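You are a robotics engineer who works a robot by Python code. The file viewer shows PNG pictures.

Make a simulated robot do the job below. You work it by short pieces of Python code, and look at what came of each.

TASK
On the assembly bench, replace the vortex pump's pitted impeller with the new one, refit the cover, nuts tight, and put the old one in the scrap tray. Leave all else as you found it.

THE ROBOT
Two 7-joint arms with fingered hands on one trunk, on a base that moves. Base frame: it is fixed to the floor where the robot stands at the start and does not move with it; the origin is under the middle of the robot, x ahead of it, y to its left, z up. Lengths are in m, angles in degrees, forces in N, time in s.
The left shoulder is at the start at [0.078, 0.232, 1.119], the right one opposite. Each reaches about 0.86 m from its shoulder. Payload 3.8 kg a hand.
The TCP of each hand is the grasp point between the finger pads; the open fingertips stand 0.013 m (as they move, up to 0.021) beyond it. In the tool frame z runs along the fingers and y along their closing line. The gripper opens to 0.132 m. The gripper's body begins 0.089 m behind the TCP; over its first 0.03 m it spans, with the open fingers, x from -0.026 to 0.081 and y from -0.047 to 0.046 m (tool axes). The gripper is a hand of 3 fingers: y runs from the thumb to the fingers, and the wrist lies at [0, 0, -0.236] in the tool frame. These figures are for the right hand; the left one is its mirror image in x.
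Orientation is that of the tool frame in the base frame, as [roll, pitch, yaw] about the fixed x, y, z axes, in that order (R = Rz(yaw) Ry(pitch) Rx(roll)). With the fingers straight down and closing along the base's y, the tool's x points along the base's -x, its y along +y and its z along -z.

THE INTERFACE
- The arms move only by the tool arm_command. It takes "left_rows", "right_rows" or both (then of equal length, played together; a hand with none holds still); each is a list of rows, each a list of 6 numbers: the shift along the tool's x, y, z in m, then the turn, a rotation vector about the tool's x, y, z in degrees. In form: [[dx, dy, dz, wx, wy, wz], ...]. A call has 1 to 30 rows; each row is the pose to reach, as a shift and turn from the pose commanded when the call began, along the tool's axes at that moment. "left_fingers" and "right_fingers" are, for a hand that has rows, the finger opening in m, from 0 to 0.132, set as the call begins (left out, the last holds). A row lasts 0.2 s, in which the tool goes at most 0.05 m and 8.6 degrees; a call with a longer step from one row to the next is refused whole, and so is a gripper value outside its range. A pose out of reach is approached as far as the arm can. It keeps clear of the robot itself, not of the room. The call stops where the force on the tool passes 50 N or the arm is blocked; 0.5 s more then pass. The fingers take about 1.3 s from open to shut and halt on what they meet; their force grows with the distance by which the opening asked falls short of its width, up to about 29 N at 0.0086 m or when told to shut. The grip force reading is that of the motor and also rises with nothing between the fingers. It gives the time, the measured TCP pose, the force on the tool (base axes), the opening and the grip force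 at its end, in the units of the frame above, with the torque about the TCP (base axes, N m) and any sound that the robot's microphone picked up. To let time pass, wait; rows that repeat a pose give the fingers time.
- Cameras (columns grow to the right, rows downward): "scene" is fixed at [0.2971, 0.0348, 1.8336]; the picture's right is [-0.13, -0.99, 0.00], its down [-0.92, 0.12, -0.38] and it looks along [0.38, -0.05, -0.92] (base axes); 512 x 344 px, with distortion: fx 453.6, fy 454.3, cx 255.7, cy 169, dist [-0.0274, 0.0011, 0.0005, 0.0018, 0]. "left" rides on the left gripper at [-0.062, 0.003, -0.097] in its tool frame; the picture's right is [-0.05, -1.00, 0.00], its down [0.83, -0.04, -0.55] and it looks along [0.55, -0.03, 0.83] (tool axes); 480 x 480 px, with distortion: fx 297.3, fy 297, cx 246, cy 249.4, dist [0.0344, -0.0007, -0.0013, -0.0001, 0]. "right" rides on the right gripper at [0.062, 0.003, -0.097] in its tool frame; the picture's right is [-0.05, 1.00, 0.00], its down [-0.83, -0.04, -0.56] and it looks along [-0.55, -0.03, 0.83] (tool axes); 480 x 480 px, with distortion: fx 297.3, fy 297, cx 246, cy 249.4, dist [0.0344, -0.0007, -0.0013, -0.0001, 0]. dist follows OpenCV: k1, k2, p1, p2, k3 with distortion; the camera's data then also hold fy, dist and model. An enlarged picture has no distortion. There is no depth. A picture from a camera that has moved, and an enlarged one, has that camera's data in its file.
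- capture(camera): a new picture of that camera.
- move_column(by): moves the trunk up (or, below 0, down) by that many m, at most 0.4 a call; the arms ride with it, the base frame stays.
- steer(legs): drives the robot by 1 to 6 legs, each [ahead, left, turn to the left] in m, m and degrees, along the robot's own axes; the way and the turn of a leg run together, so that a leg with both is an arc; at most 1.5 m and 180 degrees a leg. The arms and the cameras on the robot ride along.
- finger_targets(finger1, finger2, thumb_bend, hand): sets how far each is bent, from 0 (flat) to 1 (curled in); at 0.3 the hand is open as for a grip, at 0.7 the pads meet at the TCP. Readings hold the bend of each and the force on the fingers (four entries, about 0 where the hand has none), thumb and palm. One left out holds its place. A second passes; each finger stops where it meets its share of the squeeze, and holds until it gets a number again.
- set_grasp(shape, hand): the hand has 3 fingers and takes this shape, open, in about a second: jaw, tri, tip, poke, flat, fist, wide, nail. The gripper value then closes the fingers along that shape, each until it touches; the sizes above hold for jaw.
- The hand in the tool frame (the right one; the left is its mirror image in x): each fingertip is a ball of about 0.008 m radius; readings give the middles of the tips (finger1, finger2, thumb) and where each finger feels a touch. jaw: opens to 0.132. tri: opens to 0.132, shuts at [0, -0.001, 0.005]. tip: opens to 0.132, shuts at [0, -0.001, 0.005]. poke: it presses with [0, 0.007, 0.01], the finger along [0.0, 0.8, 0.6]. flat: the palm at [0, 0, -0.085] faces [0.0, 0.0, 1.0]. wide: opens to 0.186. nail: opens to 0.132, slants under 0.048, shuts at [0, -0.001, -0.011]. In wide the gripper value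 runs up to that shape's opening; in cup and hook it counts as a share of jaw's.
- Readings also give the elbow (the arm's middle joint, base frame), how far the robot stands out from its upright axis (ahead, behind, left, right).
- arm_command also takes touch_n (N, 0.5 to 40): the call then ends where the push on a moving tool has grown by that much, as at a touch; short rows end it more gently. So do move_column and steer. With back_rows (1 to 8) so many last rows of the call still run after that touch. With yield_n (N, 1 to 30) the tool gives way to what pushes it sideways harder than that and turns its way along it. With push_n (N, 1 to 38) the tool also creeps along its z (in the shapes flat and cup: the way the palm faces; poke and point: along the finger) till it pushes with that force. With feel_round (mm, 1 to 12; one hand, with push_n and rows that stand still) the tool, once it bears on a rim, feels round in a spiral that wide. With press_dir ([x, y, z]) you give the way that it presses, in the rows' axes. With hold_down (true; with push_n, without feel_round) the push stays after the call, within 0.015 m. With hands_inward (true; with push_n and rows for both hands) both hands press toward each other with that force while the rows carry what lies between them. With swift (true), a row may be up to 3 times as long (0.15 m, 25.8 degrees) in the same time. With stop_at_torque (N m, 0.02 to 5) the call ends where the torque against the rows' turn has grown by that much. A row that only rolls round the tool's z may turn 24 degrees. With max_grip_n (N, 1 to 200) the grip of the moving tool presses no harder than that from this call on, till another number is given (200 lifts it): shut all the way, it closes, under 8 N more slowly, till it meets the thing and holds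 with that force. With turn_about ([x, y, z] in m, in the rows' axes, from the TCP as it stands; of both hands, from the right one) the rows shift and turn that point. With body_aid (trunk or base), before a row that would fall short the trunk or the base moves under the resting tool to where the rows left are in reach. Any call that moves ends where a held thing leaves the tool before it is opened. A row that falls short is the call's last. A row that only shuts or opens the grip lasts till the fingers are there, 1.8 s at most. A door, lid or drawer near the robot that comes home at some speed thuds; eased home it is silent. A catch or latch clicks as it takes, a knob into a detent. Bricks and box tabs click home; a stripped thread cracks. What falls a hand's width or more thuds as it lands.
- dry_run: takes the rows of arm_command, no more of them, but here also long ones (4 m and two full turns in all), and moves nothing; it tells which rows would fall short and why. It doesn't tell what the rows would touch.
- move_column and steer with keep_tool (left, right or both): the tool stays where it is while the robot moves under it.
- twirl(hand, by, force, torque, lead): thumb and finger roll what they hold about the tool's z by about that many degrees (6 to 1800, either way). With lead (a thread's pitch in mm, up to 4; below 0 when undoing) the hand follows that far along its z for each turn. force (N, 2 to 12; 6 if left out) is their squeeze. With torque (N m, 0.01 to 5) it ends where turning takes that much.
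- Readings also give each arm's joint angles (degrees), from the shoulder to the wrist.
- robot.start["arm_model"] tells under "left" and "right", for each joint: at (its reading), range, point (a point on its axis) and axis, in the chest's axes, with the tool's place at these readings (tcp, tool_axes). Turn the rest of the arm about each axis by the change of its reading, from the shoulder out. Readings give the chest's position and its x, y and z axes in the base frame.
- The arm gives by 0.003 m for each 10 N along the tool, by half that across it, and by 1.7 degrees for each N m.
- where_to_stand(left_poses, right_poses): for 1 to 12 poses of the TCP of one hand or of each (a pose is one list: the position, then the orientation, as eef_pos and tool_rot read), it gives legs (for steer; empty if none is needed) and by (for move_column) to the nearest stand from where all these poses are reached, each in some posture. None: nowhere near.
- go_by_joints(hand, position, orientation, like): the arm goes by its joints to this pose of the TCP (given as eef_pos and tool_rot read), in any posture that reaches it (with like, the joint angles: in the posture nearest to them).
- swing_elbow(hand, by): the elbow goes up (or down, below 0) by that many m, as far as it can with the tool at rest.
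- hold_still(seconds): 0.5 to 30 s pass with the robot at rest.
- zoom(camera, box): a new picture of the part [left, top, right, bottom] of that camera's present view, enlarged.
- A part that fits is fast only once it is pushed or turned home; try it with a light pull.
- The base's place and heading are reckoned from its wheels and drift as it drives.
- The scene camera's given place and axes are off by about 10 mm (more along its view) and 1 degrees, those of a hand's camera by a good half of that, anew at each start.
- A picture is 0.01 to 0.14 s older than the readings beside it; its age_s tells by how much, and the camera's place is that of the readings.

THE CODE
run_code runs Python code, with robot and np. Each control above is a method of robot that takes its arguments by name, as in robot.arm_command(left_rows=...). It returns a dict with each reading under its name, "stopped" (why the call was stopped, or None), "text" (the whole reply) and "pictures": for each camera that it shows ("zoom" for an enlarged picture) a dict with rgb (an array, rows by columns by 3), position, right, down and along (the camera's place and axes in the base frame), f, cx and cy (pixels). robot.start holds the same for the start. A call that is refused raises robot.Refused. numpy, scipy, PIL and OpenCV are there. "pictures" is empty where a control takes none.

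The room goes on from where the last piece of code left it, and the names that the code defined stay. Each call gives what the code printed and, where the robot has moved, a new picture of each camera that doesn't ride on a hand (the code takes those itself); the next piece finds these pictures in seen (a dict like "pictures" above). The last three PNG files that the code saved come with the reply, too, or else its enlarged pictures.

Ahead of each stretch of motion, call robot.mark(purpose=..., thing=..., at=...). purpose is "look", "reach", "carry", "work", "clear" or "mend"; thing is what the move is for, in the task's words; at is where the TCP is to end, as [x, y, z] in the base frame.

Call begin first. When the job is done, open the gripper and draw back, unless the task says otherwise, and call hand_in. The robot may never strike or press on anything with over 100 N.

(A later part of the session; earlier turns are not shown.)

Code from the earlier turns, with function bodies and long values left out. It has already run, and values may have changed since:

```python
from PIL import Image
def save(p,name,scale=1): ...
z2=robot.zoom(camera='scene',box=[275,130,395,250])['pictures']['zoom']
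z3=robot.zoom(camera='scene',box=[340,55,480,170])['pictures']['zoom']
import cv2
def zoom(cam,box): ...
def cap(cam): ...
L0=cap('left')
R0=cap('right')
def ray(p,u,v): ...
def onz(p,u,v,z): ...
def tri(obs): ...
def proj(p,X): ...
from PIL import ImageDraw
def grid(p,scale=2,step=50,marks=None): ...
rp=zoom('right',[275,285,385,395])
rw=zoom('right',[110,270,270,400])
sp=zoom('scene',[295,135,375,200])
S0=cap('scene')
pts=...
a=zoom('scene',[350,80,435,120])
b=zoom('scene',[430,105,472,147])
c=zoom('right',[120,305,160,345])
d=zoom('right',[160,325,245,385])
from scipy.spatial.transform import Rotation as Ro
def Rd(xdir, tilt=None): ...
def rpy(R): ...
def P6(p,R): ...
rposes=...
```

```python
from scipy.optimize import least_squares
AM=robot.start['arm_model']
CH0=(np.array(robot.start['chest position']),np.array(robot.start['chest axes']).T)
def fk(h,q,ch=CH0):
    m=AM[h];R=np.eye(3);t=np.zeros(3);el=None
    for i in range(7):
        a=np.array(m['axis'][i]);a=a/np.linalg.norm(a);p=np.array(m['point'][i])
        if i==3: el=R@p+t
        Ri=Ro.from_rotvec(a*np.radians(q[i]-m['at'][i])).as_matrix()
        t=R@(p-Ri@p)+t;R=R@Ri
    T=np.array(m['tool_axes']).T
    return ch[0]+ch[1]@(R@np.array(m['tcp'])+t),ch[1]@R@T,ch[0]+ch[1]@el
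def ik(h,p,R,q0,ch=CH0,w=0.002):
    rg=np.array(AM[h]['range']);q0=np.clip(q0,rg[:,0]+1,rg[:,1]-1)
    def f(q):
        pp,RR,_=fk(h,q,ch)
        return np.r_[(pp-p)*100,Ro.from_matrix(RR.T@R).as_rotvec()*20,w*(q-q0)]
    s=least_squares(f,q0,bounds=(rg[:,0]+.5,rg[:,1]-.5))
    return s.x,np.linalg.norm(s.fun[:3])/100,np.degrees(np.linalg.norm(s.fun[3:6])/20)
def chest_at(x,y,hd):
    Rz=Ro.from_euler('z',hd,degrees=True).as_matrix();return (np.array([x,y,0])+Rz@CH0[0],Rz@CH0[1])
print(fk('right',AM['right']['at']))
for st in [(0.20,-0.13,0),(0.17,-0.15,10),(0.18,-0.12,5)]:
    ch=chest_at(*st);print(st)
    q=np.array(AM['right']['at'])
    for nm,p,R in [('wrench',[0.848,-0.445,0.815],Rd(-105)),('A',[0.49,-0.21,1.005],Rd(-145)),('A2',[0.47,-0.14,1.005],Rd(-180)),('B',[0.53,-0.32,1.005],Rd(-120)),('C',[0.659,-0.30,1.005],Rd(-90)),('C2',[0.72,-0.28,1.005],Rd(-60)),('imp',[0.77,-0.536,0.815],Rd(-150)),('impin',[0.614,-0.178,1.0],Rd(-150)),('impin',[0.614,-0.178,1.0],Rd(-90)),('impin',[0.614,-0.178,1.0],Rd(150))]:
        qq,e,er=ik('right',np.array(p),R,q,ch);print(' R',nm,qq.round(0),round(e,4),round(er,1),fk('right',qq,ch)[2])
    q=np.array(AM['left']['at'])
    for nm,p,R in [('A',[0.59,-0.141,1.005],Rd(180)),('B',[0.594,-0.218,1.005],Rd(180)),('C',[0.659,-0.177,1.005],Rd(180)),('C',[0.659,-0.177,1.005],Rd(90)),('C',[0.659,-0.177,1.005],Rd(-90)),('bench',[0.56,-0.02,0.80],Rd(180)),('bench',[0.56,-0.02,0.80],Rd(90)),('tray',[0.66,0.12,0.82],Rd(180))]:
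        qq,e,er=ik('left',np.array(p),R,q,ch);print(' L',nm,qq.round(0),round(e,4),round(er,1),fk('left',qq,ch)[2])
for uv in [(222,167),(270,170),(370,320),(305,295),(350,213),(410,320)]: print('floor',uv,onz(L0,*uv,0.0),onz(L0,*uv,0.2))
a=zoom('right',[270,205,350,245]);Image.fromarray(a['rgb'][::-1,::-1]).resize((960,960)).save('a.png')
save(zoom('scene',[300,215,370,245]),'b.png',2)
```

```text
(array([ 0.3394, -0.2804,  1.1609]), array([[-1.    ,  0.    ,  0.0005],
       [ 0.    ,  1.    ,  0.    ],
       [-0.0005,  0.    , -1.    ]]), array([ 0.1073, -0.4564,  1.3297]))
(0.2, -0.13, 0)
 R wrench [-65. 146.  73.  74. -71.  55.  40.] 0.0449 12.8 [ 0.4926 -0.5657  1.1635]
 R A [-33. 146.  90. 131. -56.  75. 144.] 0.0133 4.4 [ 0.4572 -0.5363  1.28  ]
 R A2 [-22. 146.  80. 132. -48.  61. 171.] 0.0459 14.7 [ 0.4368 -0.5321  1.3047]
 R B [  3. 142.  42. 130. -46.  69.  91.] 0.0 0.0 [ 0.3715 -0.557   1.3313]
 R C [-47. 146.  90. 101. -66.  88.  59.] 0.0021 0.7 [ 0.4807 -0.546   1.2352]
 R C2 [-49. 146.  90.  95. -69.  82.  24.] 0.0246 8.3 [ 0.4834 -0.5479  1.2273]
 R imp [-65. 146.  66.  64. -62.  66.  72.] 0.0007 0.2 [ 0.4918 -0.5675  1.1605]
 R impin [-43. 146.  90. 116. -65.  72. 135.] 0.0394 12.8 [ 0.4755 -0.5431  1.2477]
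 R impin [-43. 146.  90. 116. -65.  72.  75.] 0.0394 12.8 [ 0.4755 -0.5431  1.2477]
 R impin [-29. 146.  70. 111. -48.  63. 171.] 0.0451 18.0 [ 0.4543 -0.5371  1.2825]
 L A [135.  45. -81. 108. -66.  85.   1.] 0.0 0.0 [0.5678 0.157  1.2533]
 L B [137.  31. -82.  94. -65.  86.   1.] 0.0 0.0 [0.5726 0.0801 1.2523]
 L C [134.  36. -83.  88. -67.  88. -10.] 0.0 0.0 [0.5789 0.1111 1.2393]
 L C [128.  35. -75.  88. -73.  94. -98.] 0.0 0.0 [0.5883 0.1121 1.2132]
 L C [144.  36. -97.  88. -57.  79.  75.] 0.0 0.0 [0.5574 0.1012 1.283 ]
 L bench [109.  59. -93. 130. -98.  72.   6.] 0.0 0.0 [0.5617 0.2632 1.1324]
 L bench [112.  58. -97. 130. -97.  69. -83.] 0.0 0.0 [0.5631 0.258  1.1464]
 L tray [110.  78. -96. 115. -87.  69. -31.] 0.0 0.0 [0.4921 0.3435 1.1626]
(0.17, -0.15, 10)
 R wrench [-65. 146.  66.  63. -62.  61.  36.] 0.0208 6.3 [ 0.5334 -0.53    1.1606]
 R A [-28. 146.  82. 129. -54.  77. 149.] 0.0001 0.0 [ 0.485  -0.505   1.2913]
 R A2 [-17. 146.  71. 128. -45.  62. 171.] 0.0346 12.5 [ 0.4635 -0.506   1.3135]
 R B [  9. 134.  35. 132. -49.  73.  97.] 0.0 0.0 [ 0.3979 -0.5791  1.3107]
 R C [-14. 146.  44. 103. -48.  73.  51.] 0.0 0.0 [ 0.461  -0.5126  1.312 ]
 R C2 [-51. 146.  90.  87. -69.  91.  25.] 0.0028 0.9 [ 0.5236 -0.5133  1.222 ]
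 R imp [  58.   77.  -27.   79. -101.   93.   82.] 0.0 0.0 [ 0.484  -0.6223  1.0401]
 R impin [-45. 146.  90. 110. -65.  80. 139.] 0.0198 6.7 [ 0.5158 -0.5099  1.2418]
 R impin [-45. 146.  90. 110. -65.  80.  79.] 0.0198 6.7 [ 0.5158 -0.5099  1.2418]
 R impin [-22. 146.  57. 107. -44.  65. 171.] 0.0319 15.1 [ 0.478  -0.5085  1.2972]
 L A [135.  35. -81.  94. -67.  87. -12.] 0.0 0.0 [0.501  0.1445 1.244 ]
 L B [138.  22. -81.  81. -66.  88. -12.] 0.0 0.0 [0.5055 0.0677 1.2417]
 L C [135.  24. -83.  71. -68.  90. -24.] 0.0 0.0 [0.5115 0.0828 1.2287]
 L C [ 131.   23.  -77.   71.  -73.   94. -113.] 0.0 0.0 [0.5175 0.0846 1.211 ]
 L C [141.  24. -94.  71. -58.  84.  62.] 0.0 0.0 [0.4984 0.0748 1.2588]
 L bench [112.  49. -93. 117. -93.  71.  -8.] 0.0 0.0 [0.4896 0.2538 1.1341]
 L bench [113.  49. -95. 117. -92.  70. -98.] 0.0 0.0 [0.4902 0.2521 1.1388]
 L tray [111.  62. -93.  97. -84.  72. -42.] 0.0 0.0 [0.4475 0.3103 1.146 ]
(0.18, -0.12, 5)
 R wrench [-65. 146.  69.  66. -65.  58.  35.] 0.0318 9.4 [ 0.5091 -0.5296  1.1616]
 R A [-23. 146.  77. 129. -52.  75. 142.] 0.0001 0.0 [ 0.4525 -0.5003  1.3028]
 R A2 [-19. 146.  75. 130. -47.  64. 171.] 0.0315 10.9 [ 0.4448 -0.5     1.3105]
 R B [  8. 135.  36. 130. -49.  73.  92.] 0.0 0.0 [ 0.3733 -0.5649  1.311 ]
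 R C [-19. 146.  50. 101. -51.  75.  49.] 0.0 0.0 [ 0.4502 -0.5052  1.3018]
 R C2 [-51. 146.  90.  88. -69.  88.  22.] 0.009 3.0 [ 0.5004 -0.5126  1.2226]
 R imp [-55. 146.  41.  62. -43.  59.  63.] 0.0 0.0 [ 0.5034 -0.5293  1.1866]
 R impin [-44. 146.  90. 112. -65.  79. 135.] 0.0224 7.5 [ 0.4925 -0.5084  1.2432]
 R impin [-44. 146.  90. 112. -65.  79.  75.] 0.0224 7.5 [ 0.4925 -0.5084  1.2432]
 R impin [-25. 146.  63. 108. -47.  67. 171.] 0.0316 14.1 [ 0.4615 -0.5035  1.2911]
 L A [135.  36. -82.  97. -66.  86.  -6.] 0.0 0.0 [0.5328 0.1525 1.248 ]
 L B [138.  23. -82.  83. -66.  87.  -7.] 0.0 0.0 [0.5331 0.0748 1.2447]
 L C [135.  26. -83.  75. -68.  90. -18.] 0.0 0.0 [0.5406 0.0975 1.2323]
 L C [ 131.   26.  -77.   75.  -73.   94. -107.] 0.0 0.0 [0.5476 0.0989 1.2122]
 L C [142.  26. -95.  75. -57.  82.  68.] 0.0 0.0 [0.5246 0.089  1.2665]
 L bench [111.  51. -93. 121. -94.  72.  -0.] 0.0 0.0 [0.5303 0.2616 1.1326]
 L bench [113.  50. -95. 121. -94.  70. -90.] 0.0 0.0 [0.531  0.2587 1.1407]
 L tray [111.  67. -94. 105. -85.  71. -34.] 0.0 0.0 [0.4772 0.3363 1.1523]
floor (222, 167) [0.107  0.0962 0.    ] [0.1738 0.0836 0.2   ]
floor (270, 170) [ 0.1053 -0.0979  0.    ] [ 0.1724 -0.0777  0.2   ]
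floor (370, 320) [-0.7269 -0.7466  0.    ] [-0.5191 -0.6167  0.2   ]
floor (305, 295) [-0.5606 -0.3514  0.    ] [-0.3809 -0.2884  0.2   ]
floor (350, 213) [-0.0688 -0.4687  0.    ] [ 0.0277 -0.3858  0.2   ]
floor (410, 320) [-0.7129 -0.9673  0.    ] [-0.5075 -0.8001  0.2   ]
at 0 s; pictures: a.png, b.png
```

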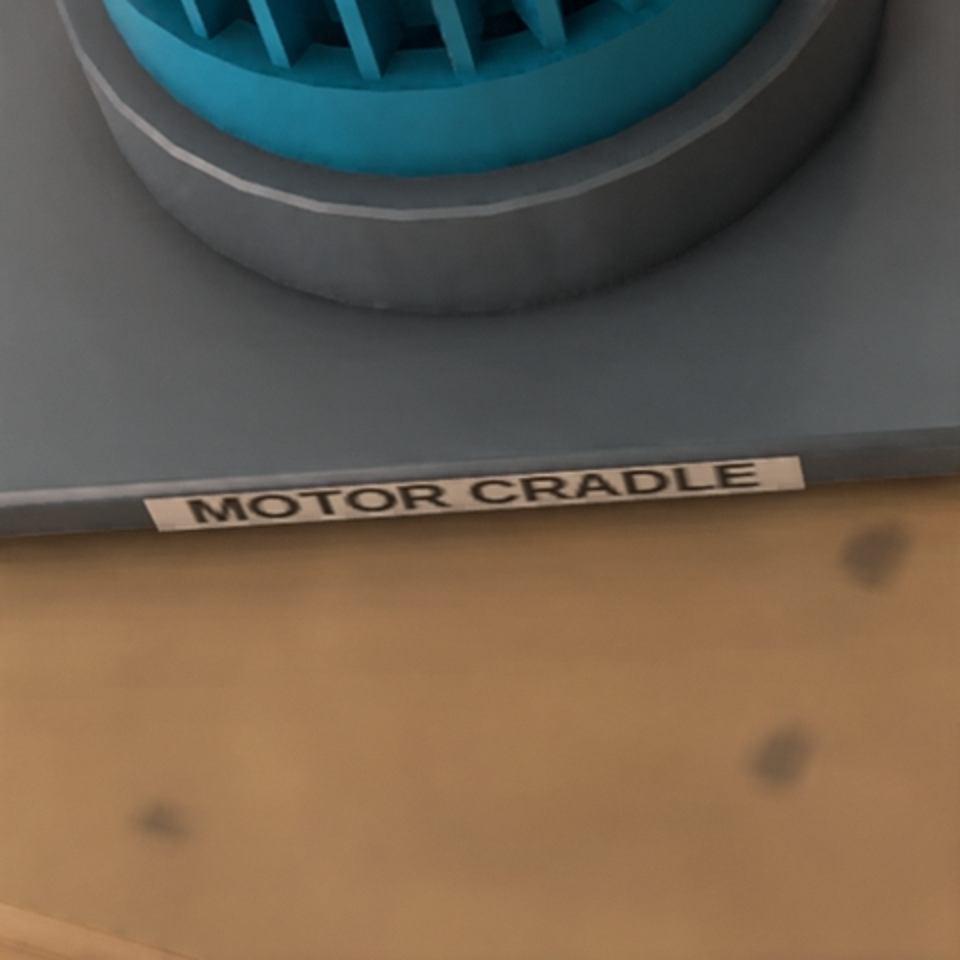

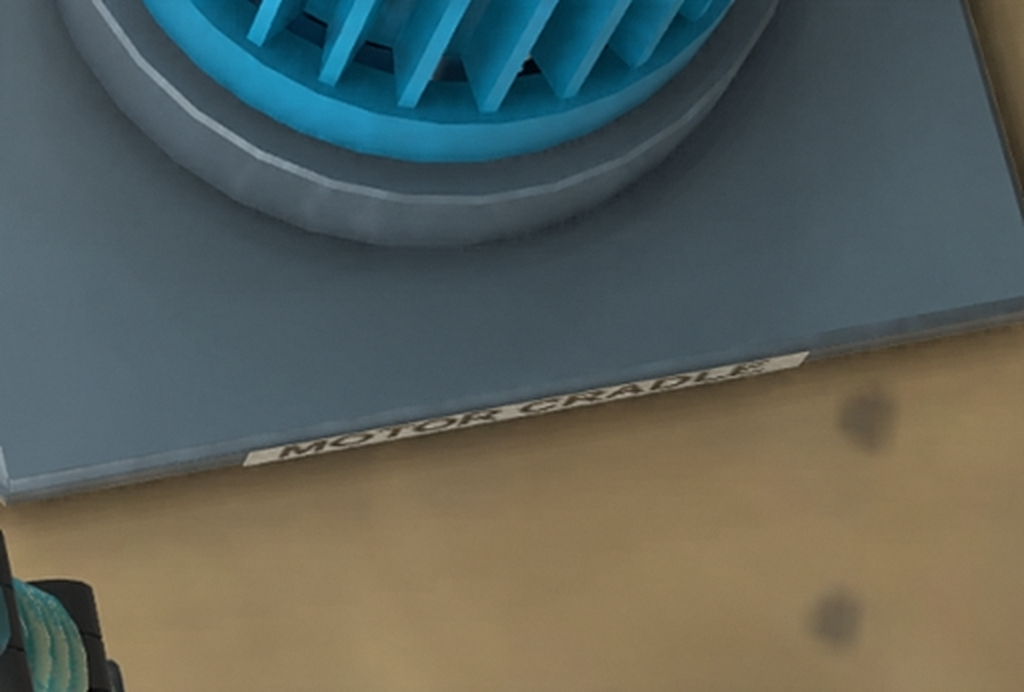

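```python
for st in [(0.20,-0.13,0),(0.19,-0.13,5),(0.21,-0.10,0)]:
    ch=chest_at(*st);print(st)
    q=np.array([125,50,80,90,70,90,0.])
    for nm,p,R in [('wrenchup',[0.80,-0.44,0.95],Rd(-105)),('wrench',[0.848,-0.445,0.815],Rd(-105)),('A',[0.49,-0.21,1.005],Rd(-145)),('A2',[0.47,-0.14,1.005],Rd(-180)),('B',[0.53,-0.32,1.005],Rd(-120)),('C',[0.659,-0.30,1.005],Rd(-90)),('C2',[0.72,-0.28,1.005],Rd(-60)),('imp',[0.77,-0.536,0.815],Rd(-150)),('impin',[0.614,-0.178,1.0],Rd(-150)),('impin',[0.614,-0.178,1.0],Rd(-90)),('impin',[0.614,-0.178,1.0],Rd(120))]:
        qq,e,er=ik('right',np.array(p),R,q,ch);print(' R',nm,qq.round(0),round(e,4),round(er,1),fk('right',qq,ch)[2])
```

```text
(0.2, -0.13, 0)
 R wrenchup [127.  -0. 104.  74.  85.  96. -32.] 0.0 0.0 [ 0.5782 -0.2427  1.1509]
 R wrench [113.   5. 108.  56.  93.  85. -22.] 0.0 0.0 [ 0.5942 -0.2896  1.0798]
 R A [169. -22. 139. 128.  66. 100.  -3.] 0.0695 23.0 [ 0.4096 -0.1045  1.2669]
 R A2 [169. -22. 146. 117.  67. 106.  44.] 0.1007 31.0 [ 0.4102 -0.1029  1.2635]
 R B [169. -22. 130. 133.  63.  88. -35.] 0.0214 7.2 [ 0.4083 -0.1061  1.271 ]
 R C [164. -22. 133. 109.  67.  86. -45.] 0.0 0.0 [ 0.43   -0.1081  1.2516]
 R C2 [151. -22. 120.  94.  74.  95. -68.] 0.0 0.0 [ 0.4706 -0.1182  1.2093]
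 R imp [114.   6. 111.  77.  93.  84.   0.] 0.0 0.0 [ 0.5959 -0.2953  1.0853]
 R impin [169. -22. 146.  98.  65.  94.  32.] 0.0353 11.3 [ 0.4102 -0.1029  1.2635]
 R impin [169. -22. 146.  98.  65.  94. -28.] 0.0353 11.3 [ 0.4102 -0.1029  1.2635]
 R impin [169. -22. 146.  98.  65.  94. 122.] 0.0353 11.3 [ 0.4102 -0.1029  1.2635]
(0.19, -0.13, 5)
 R wrenchup [126.   4. 104.  77.  84.  95. -35.] 0.0 0.0 [ 0.5868 -0.2327  1.1552]
 R wrench [112.   9. 109.  60.  92.  85. -25.] 0.0 0.0 [ 0.6031 -0.2761  1.081 ]
 R A [169. -22. 136. 132.  65.  98.  -3.] 0.0599 20.0 [ 0.3962 -0.087   1.2686]
 R A2 [169. -22. 146. 119.  67. 103.  47.] 0.0877 28.7 [ 0.397  -0.0847  1.2635]
 R B [169. -22. 127. 136.  62.  85. -35.] 0.0122 4.1 [ 0.395  -0.0885  1.2723]
 R C [155. -22. 121. 112.  70.  91. -49.] 0.0 0.0 [ 0.4443 -0.0923  1.2272]
 R C2 [137. -22. 101.  97.  81. 105. -73.] 0.0 0.0 [ 0.4904 -0.1056  1.1621]
 R imp [113.  11. 112.  79.  92.  83.  -2.] 0.0 0.0 [ 0.6065 -0.2883  1.0875]
 R impin [169. -22. 145. 104.  65.  90.  32.] 0.0256 8.7 [ 0.397  -0.085   1.2641]
 R impin [169. -22. 145. 104.  65.  90. -28.] 0.0256 8.7 [ 0.397  -0.085   1.2641]
 R impin [169. -22. 145. 104.  65.  90. 122.] 0.0256 8.7 [ 0.397  -0.085   1.2641]
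(0.21, -0.1, 0)
 R wrenchup [126.   2. 104.  76.  85.  96. -37.] 0.0 0.0 [ 0.5931 -0.2266  1.1537]
 R wrench [113.   7. 108.  58.  92.  85. -27.] 0.0 0.0 [ 0.6067 -0.2708  1.0803]
 R A [169. -22. 134. 136.  64.  98. -12.] 0.0609 20.3 [ 0.4189 -0.0755  1.2695]
 R A2 [169. -22. 144. 130.  68. 102.  32.] 0.091 29.8 [ 0.42   -0.0736  1.2648]
 R B [169. -22. 127. 137.  62.  85. -40.] 0.0122 4.1 [ 0.4177 -0.0766  1.2725]
 R C [159. -22. 126. 113.  69.  88. -52.] 0.0 0.0 [ 0.4548 -0.0816  1.2392]
 R C2 [146. -22. 113.  98.  76.  98. -75.] 0.0 0.0 [ 0.492  -0.0924  1.1941]
 R imp [113.  10. 111.  77.  92.  84.  -3.] 0.0 0.0 [ 0.6099 -0.2859  1.0861]
 R impin [169. -22. 146. 104.  65.  92.  26.] 0.0322 10.9 [ 0.4202 -0.0732  1.2639]
 R impin [169. -22. 146. 104.  65.  92. -34.] 0.0322 10.9 [ 0.4202 -0.0732  1.2639]
 R impin [169. -22. 146. 104.  65.  92. 116.] 0.0321 10.9 [ 0.4202 -0.0732  1.2639]
at 0 s; pictures: none, as the robot has not moved
```

```python
for q in ([139,48,-79,94,-61,96,-12],[139,48,-79,94,-61,96,12],[139,48,79,94,61,96,12]): print(fk('right',np.array(q,float)))
for st in [(0.20,-0.13,0),(0.19,-0.13,5),(0.21,-0.10,0)]:
    ch=chest_at(*st);print(st)
    q=np.array([125,50,-80,90,-70,90,0.])
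    for nm,p,R in [('wrenchup',[0.80,-0.44,0.95],Rd(-105)),('wrench',[0.848,-0.445,0.815],Rd(-105)),('A',[0.49,-0.21,1.005],Rd(-145)),('A2',[0.47,-0.14,1.005],Rd(-180)),('B',[0.53,-0.32,1.005],Rd(-120)),('C',[0.659,-0.30,1.005],Rd(-90)),('C2',[0.72,-0.28,1.005],Rd(-60)),('imp',[0.77,-0.536,0.815],Rd(-150)),('impin',[0.614,-0.178,1.0],Rd(-150)),('impin',[0.614,-0.178,1.0],Rd(-90)),('impin',[0.614,-0.178,1.0],Rd(120))]:
        qq,e,er=ik('right',np.array(p),R,q,ch);print(' R',nm,qq.round(0),round(e,4),round(er,1),fk('right',qq,ch)[2])
```

```text
(array([ 0.4403, -0.0181,  1.0855]), array([[ 1.    ,  0.0003,  0.0042],
       [ 0.0003, -1.    , -0.0009],
       [ 0.0042,  0.0009, -1.    ]]), array([ 0.353 , -0.3005,  1.2764]))
(array([ 0.4403, -0.0181,  1.0855]), array([[ 0.9137, -0.4064,  0.0042],
       [-0.4064, -0.9137, -0.0009],
       [ 0.0042, -0.0008, -1.    ]]), array([ 0.353 , -0.3005,  1.2764]))
(array([ 0.2067, -0.6344,  1.1053]), array([[-0.749 ,  0.6624, -0.0175],
       [ 0.6621,  0.7472, -0.058 ],
       [-0.0254, -0.0551, -0.9982]]), array([ 0.3324, -0.3549,  1.2781]))
(0.2, -0.13, 0)
 R wrenchup [119.  70. -90.  74. -74.  88.  44.] 0.0 0.0 [ 0.5263 -0.5602  1.19  ]
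 R wrench [106.  57. -91.  56. -76.  76.  35.] 0.0 0.0 [ 0.5655 -0.5192  1.1154]
 R A [ 159.   62. -103.  136.  -53.   67.  147.] 0.0 0.0 [ 0.4747 -0.4906  1.3434]
 R A2 [ 169.   46. -112.  127.  -38.   56.  171.] 0.0066 4.8 [ 0.4582 -0.4     1.3881]
 R B [137.  85. -86. 137. -61.  85. 108.] 0.0 0.0 [ 0.4453 -0.6065  1.2513]
 R C [130.  72. -87. 110. -67.  89.  65.] 0.0 0.0 [ 0.508  -0.558   1.2377]
 R C2 [127.  63. -84.  94. -70.  91.  29.] 0.0 0.0 [ 0.542  -0.5196  1.2239]
 R imp [105.  77. -97.  77. -76.  70.  80.] 0.0 0.0 [ 0.4949 -0.6054  1.1455]
 R impin [ 148.   54. -103.  111.  -57.   73.  137.] 0.0 0.0 [ 0.5256 -0.4548  1.3067]
 R impin [137.  55. -89. 111. -64.  82.  82.] 0.0 0.0 [ 0.5477 -0.4681  1.2646]
 R impin [ 119.   51.  -65.  111.  -74.   98. -122.] 0.0 0.0 [ 0.5777 -0.4703  1.1849]
(0.19, -0.13, 5)
 R wrenchup [117.  77. -90.  77. -74.  88.  45.] 0.0 0.0 [ 0.5275 -0.5628  1.1908]
 R wrench [104.  64. -92.  60. -76.  75.  36.] 0.0 0.0 [ 0.5683 -0.524   1.1215]
 R A [ 156.   68. -101.  138.  -55.   70.  151.] 0.0 0.0 [ 0.4942 -0.4969  1.3254]
 R A2 [ 169.   50. -116.  128.  -38.   57.  171.] 0.0086 6.1 [ 0.471  -0.4017  1.3846]
 R B [135.  92. -84. 139. -61.  88. 110.] 0.0 0.0 [ 0.4505 -0.6082  1.2392]
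 R C [129.  79. -86. 113. -68.  90.  66.] 0.0 0.0 [ 0.512  -0.5602  1.2323]
 R C2 [126.  70. -84.  97. -70.  92.  30.] 0.0 0.0 [ 0.5462 -0.5225  1.2219]
 R imp [104.  84. -98.  80. -75.  69.  80.] 0.0 0.0 [ 0.4968 -0.6036  1.152 ]
 R impin [ 146.   60. -102.  114.  -60.   76.  140.] 0.0 0.0 [ 0.5381 -0.461   1.2956]
 R impin [136.  61. -89. 114. -65.  83.  84.] 0.0 0.0 [ 0.5561 -0.4703  1.2599]
 R impin [ 117.   57.  -65.  114.  -73.   98. -120.] 0.0 0.0 [ 0.5847 -0.471   1.1846]
(0.21, -0.1, 0)
 R wrenchup [118.  74. -90.  76. -74.  88.  42.] 0.0 0.0 [ 0.5212 -0.5478  1.19  ]
 R wrench [105.  61. -91.  58. -76.  76.  33.] 0.0 0.0 [ 0.5638 -0.5091  1.1183]
 R A [156.  69. -99. 141. -55.  71. 147.] 0.0 0.0 [ 0.4784 -0.4972  1.3237]
 R A2 [ 169.   52. -113.  132.  -40.   57.  171.] 0.0076 5.5 [ 0.4636 -0.404   1.3841]
 R B [135.  92. -84. 139. -61.  88. 105.] 0.0 0.0 [ 0.4262 -0.6003  1.2382]
 R C [129.  77. -86. 113. -68.  89.  63.] 0.0 0.0 [ 0.498  -0.5517  1.2333]
 R C2 [126.  68. -84.  98. -70.  92.  27.] 0.0 0.0 [ 0.5358 -0.5148  1.2226]
 R imp [104.  80. -97.  77. -75.  70.  76.] 0.0 0.0 [ 0.4914 -0.5866  1.1472]
 R impin [ 146.   60. -101.  116.  -59.   75.  138.] 0.0 0.0 [ 0.5272 -0.4572  1.2987]
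 R impin [136.  60. -88. 116. -64.  83.  82.] 0.0 0.0 [ 0.5454 -0.4678  1.2622]
 R impin [ 117.   56.  -63.  116.  -73.   99. -122.] 0.0 0.0 [ 0.5761 -0.4697  1.1826]
at 0 s; pictures: none, as the robot has not moved
```

```python
def plane(p,a,b):
    o,d1=ray(p,*a);_,d2=ray(p,*b);n=np.cross(d1,d2);return o,n/np.linalg.norm(n)
o,n=plane(R0,(157,0),(152,75))
for uv in [(357,208),(422,122)]:
    o2,d=ray(L0,*uv);print(o2+d*((o-o2)@n)/(d@n))
o,n=plane(S0,(422,320),(424,343))
for uv in [(357,208),(422,122)]:
    o2,d=ray(L0,*uv);print(o2+d*((o-o2)@n)/(d@n))
print('bench leg foot',onz(R0,182,73,0.0))
save(zoom('scene',[380,250,512,344]),'a.png',2)
save(zoom('left',[280,80,480,280]),'b.png',2)
save(zoom('right',[0,0,240,240]),'c.png',2)
```

```text
[-0.0439 -0.4934 -0.0012]
[ 0.3226 -0.5924  0.0785]
[-0.2031 -0.6435 -0.3464]
[ 0.3258 -0.5815  0.0981]
bench leg foot [ 0.3412 -0.5099  0.    ]
at 0 s; pictures: a.png, b.png, c.png
```

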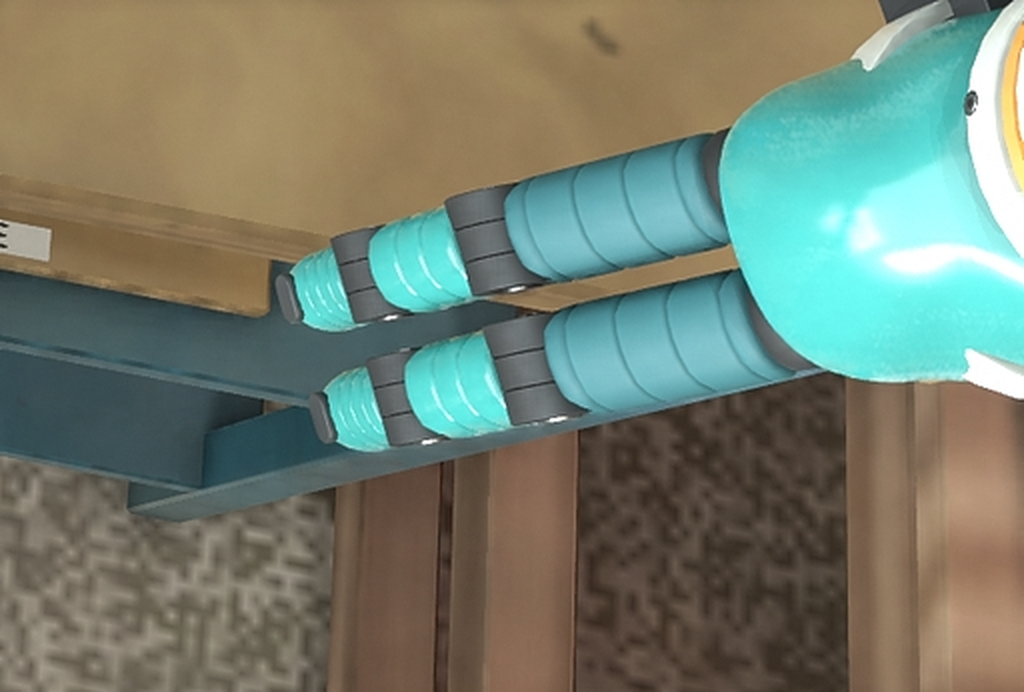

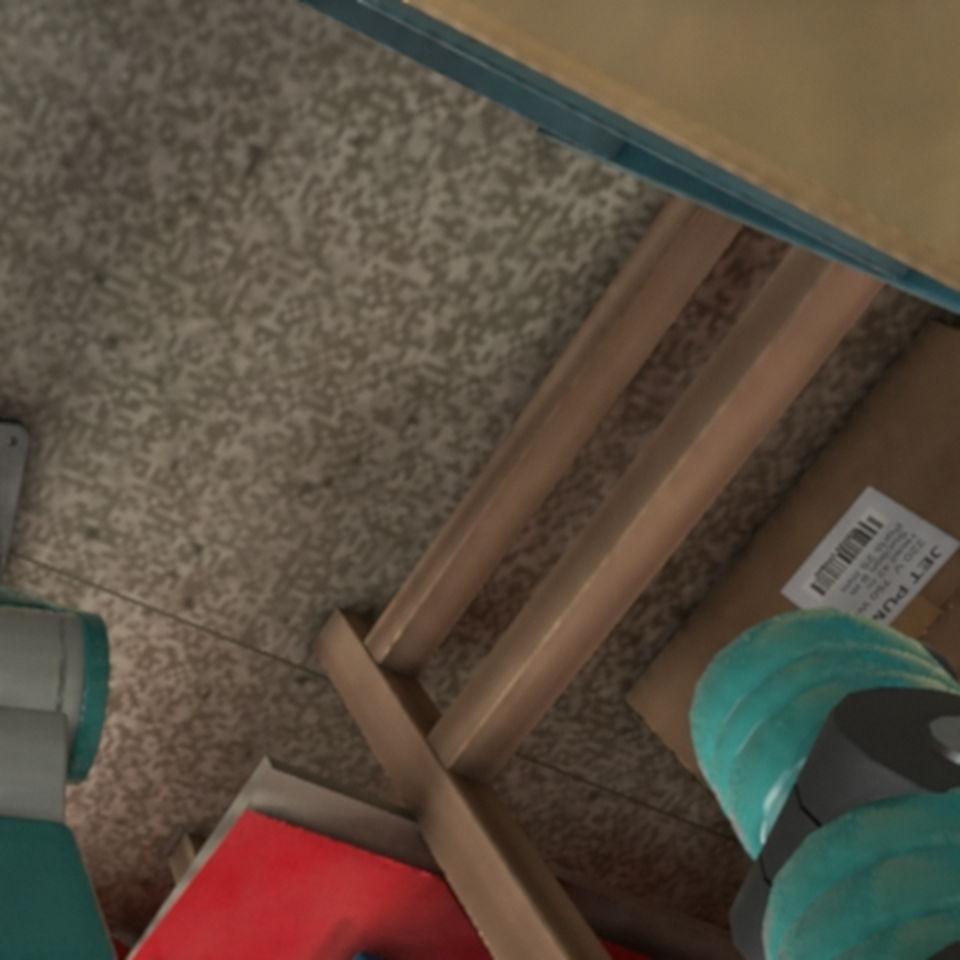

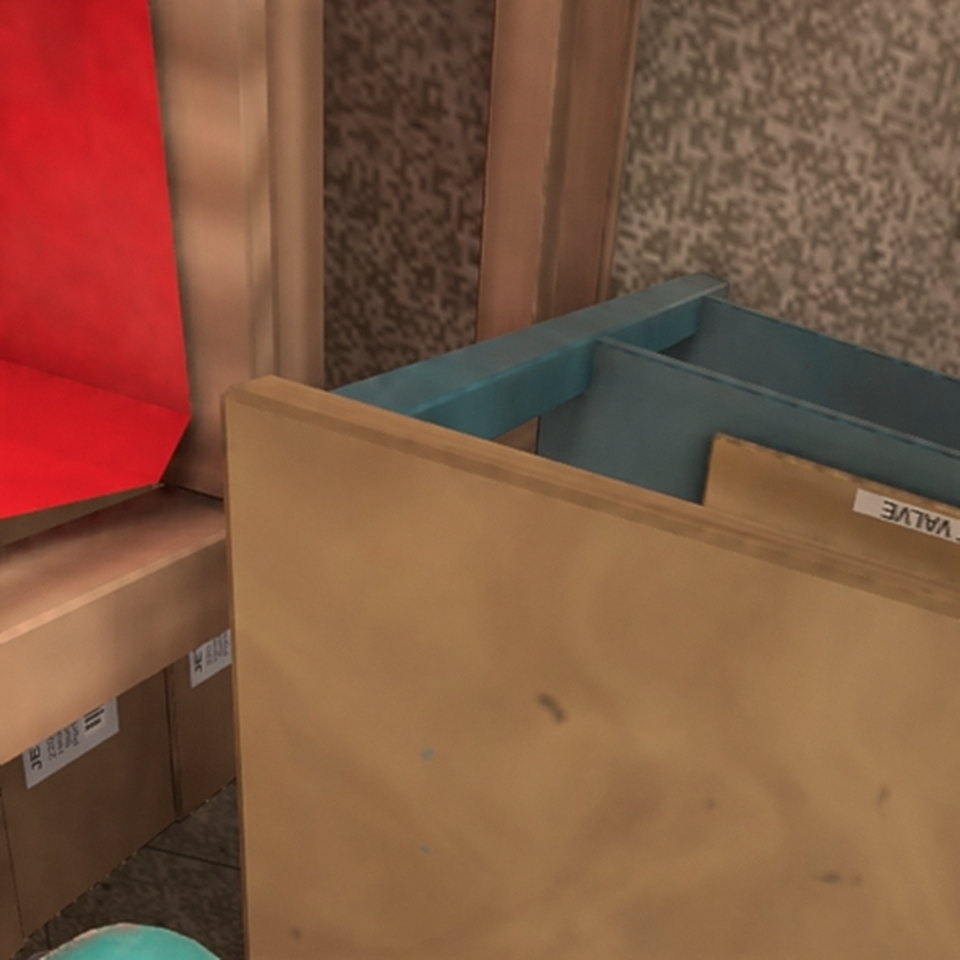

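```python
ST={'last':robot.start}
def upd(r,show=None):
    ST['last']=r
    if show:
        h=show
        print('t',r['time'],'stop',r['stopped'],'| p',np.array(r[h+'_eef_pos']),'rot',r[h+'_tool_rot'],'F',r[h+'_wrist_force'],'T',r[h+'_ft_torque'],'w',r[h+'_grip_width'],'g',r[h+'_grasp_force'])
    return r
def pose(h,r=None):
    r=r or ST['last'];return np.array(r[h+'_eef_pos']),Ro.from_euler('xyz',r[h+'_tool_rot'],degrees=True).as_matrix()
robot.mark(purpose='reach',thing='wrench',at=[0.53,-0.41,1.16])
r=upd(robot.steer(legs=[[0.19,-0.13,0]]))
print(r['text'])
L1=cap('left');R1=cap('right')
save(L1,'a.png',2);save(R1,'b.png',2)
```

```text
time: 2.4
left_eef_pos: [0.633, -0.1111, 1.0848]
left_tool_rot: [-179.9, 0.0, 180.0]
left_wrist_force: [-0.1, -0.2, 0.4]
left_ft_torque: [-0.02, 0.04, 0.01]
left_grip_width: 0.1318
left_grasp_force: 0.2
left_shape: jaw
left_bend: [0.3, 0.3, 0.3]
left_finger forces: [0.0, 0.0, 0.0, 0.0, 0.0, 0.0]
left_fingertips: [[-0.0119, 0.0742, 0.0059], [0.0121, 0.0736, 0.0047], [0.0004, -0.0749, 0.0036]]
left_joint angles: [139.0, 48.1, -79.0, 93.9, -60.8, 96.0, -12.0]
left_elbow: [0.5453, 0.1714, 1.2806]
right_eef_pos: [0.5316, -0.4089, 1.1606]
right_tool_rot: [180.0, 0.1, -180.0]
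right_wrist_force: [0.1, 0.0, -0.8]
right_ft_torque: [0.02, -0.02, -0.01]
right_grip_width: 0.1321
right_grasp_force: 0.1
right_shape: jaw
right_bend: [0.3, 0.3, 0.3]
right_finger forces: [0.0, 0.1, 0.1, 0.1, 0.0, 0.0]
right_fingertips: [[0.0122, 0.0733, 0.0056], [-0.0119, 0.0731, 0.0046], [0.0, -0.0748, 0.0038]]
right_joint angles: [27.3, 136.5, 28.8, 107.4, -37.2, 98.5, 130.7]
right_elbow: [0.3015, -0.5822, 1.3308]
trunk travel left (down, up): [-0.4, 0.082]
robot x, y, heading: [0.1947, -0.1311, -0.2]
stands out: [0.526, 0.28, 0.358, 0.536]
chest position: [0.227, -0.1281, 1.101]
chest axes: [[0.9149, -0.0009, -0.4036], [0.0009, 1.0, -0.0002], [0.4036, -0.0002, 0.9149]]
at 2 s; pictures: scene, a.png, b.png
```

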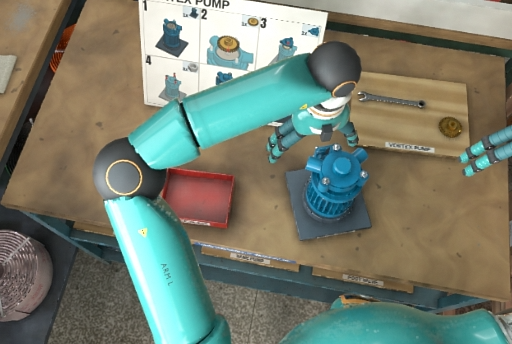

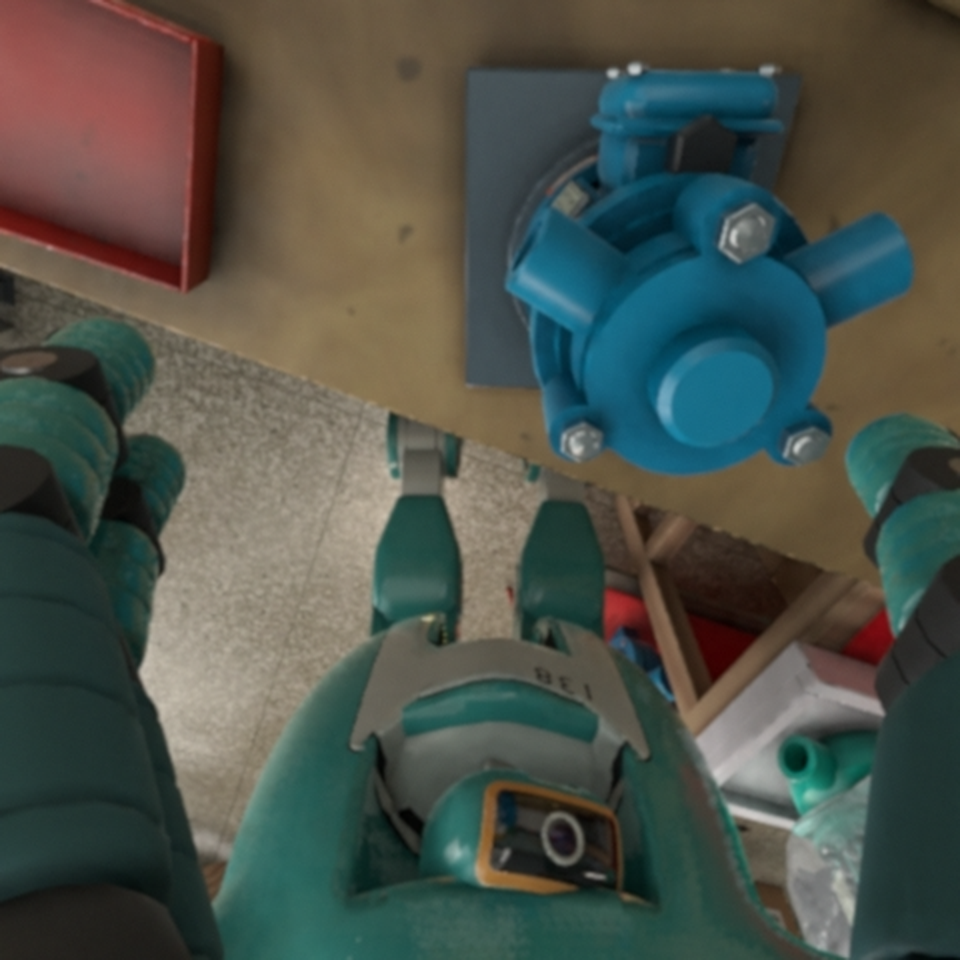

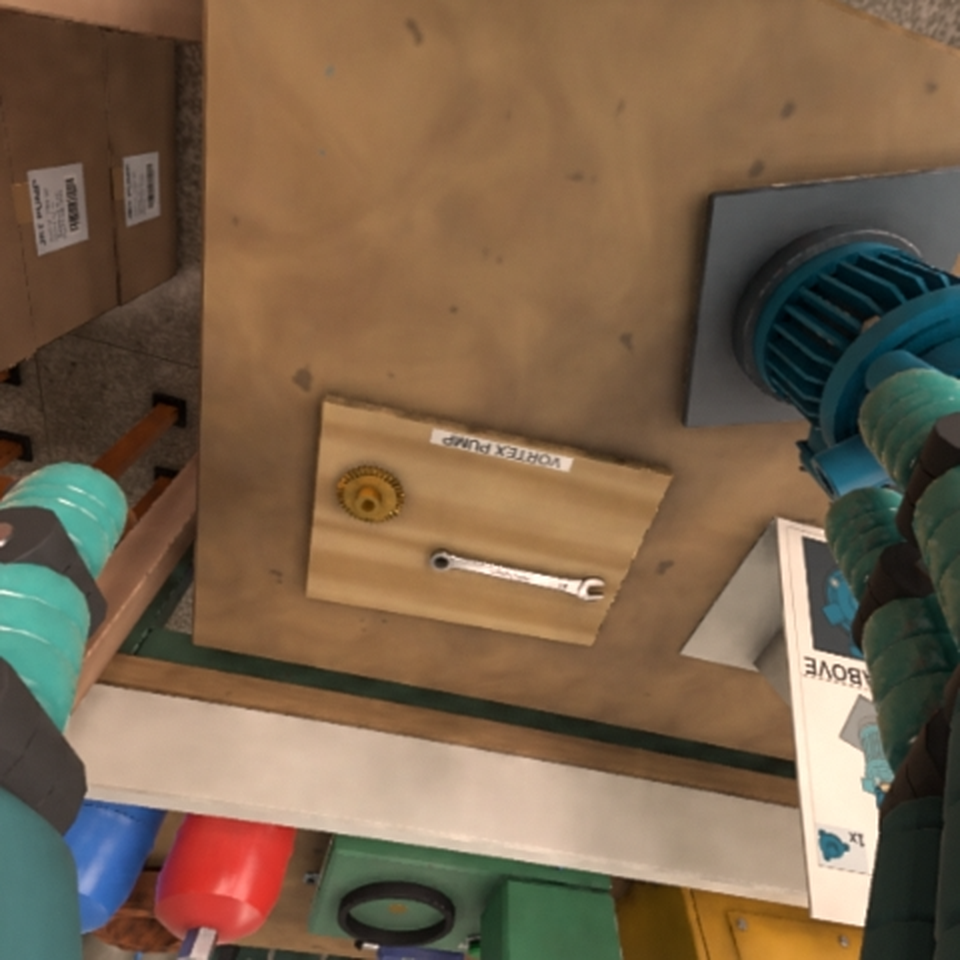

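```python
import pickle
lp=zoom('left',[260,85,440,265]); lA=zoom('left',[251,181,331,261]); lB=zoom('left',[363,182,443,262]); lC=zoom('left',[333,76,413,156])
rw1=zoom('right',[145,185,345,345]); rring=zoom('right',[180,240,260,320]); ropen=zoom('right',[255,255,335,335]); rimp=zoom('right',[145,205,225,285])
def tile(ps,cols=2,scale=1.5,marks=None,step=50):
    ims=[]
    for i,p in enumerate(ps):
        g=grid(p,2,step,None if marks is None else marks[i]); 
        if scale!=2: g=g.resize((int(g.width*scale/2),int(g.height*scale/2)),Image.LANCZOS)
        ims.append(g)
    W=max(i.width for i in ims);H=max(i.height for i in ims);rows=(len(ims)+cols-1)//cols
    o=Image.new('RGB',(W*cols,H*rows))
    for k,i in enumerate(ims): o.paste(i,((k%cols)*W,(k//cols)*H))
    return o
tile([lp,lA,lB,lC]).save('a.png');tile([rw1,rring,ropen,rimp]).save('b.png')
save(zoom('scene',[150,160,260,260]),'c.png',2)
```

```text
at 2 s; pictures: a.png, b.png, c.png
```

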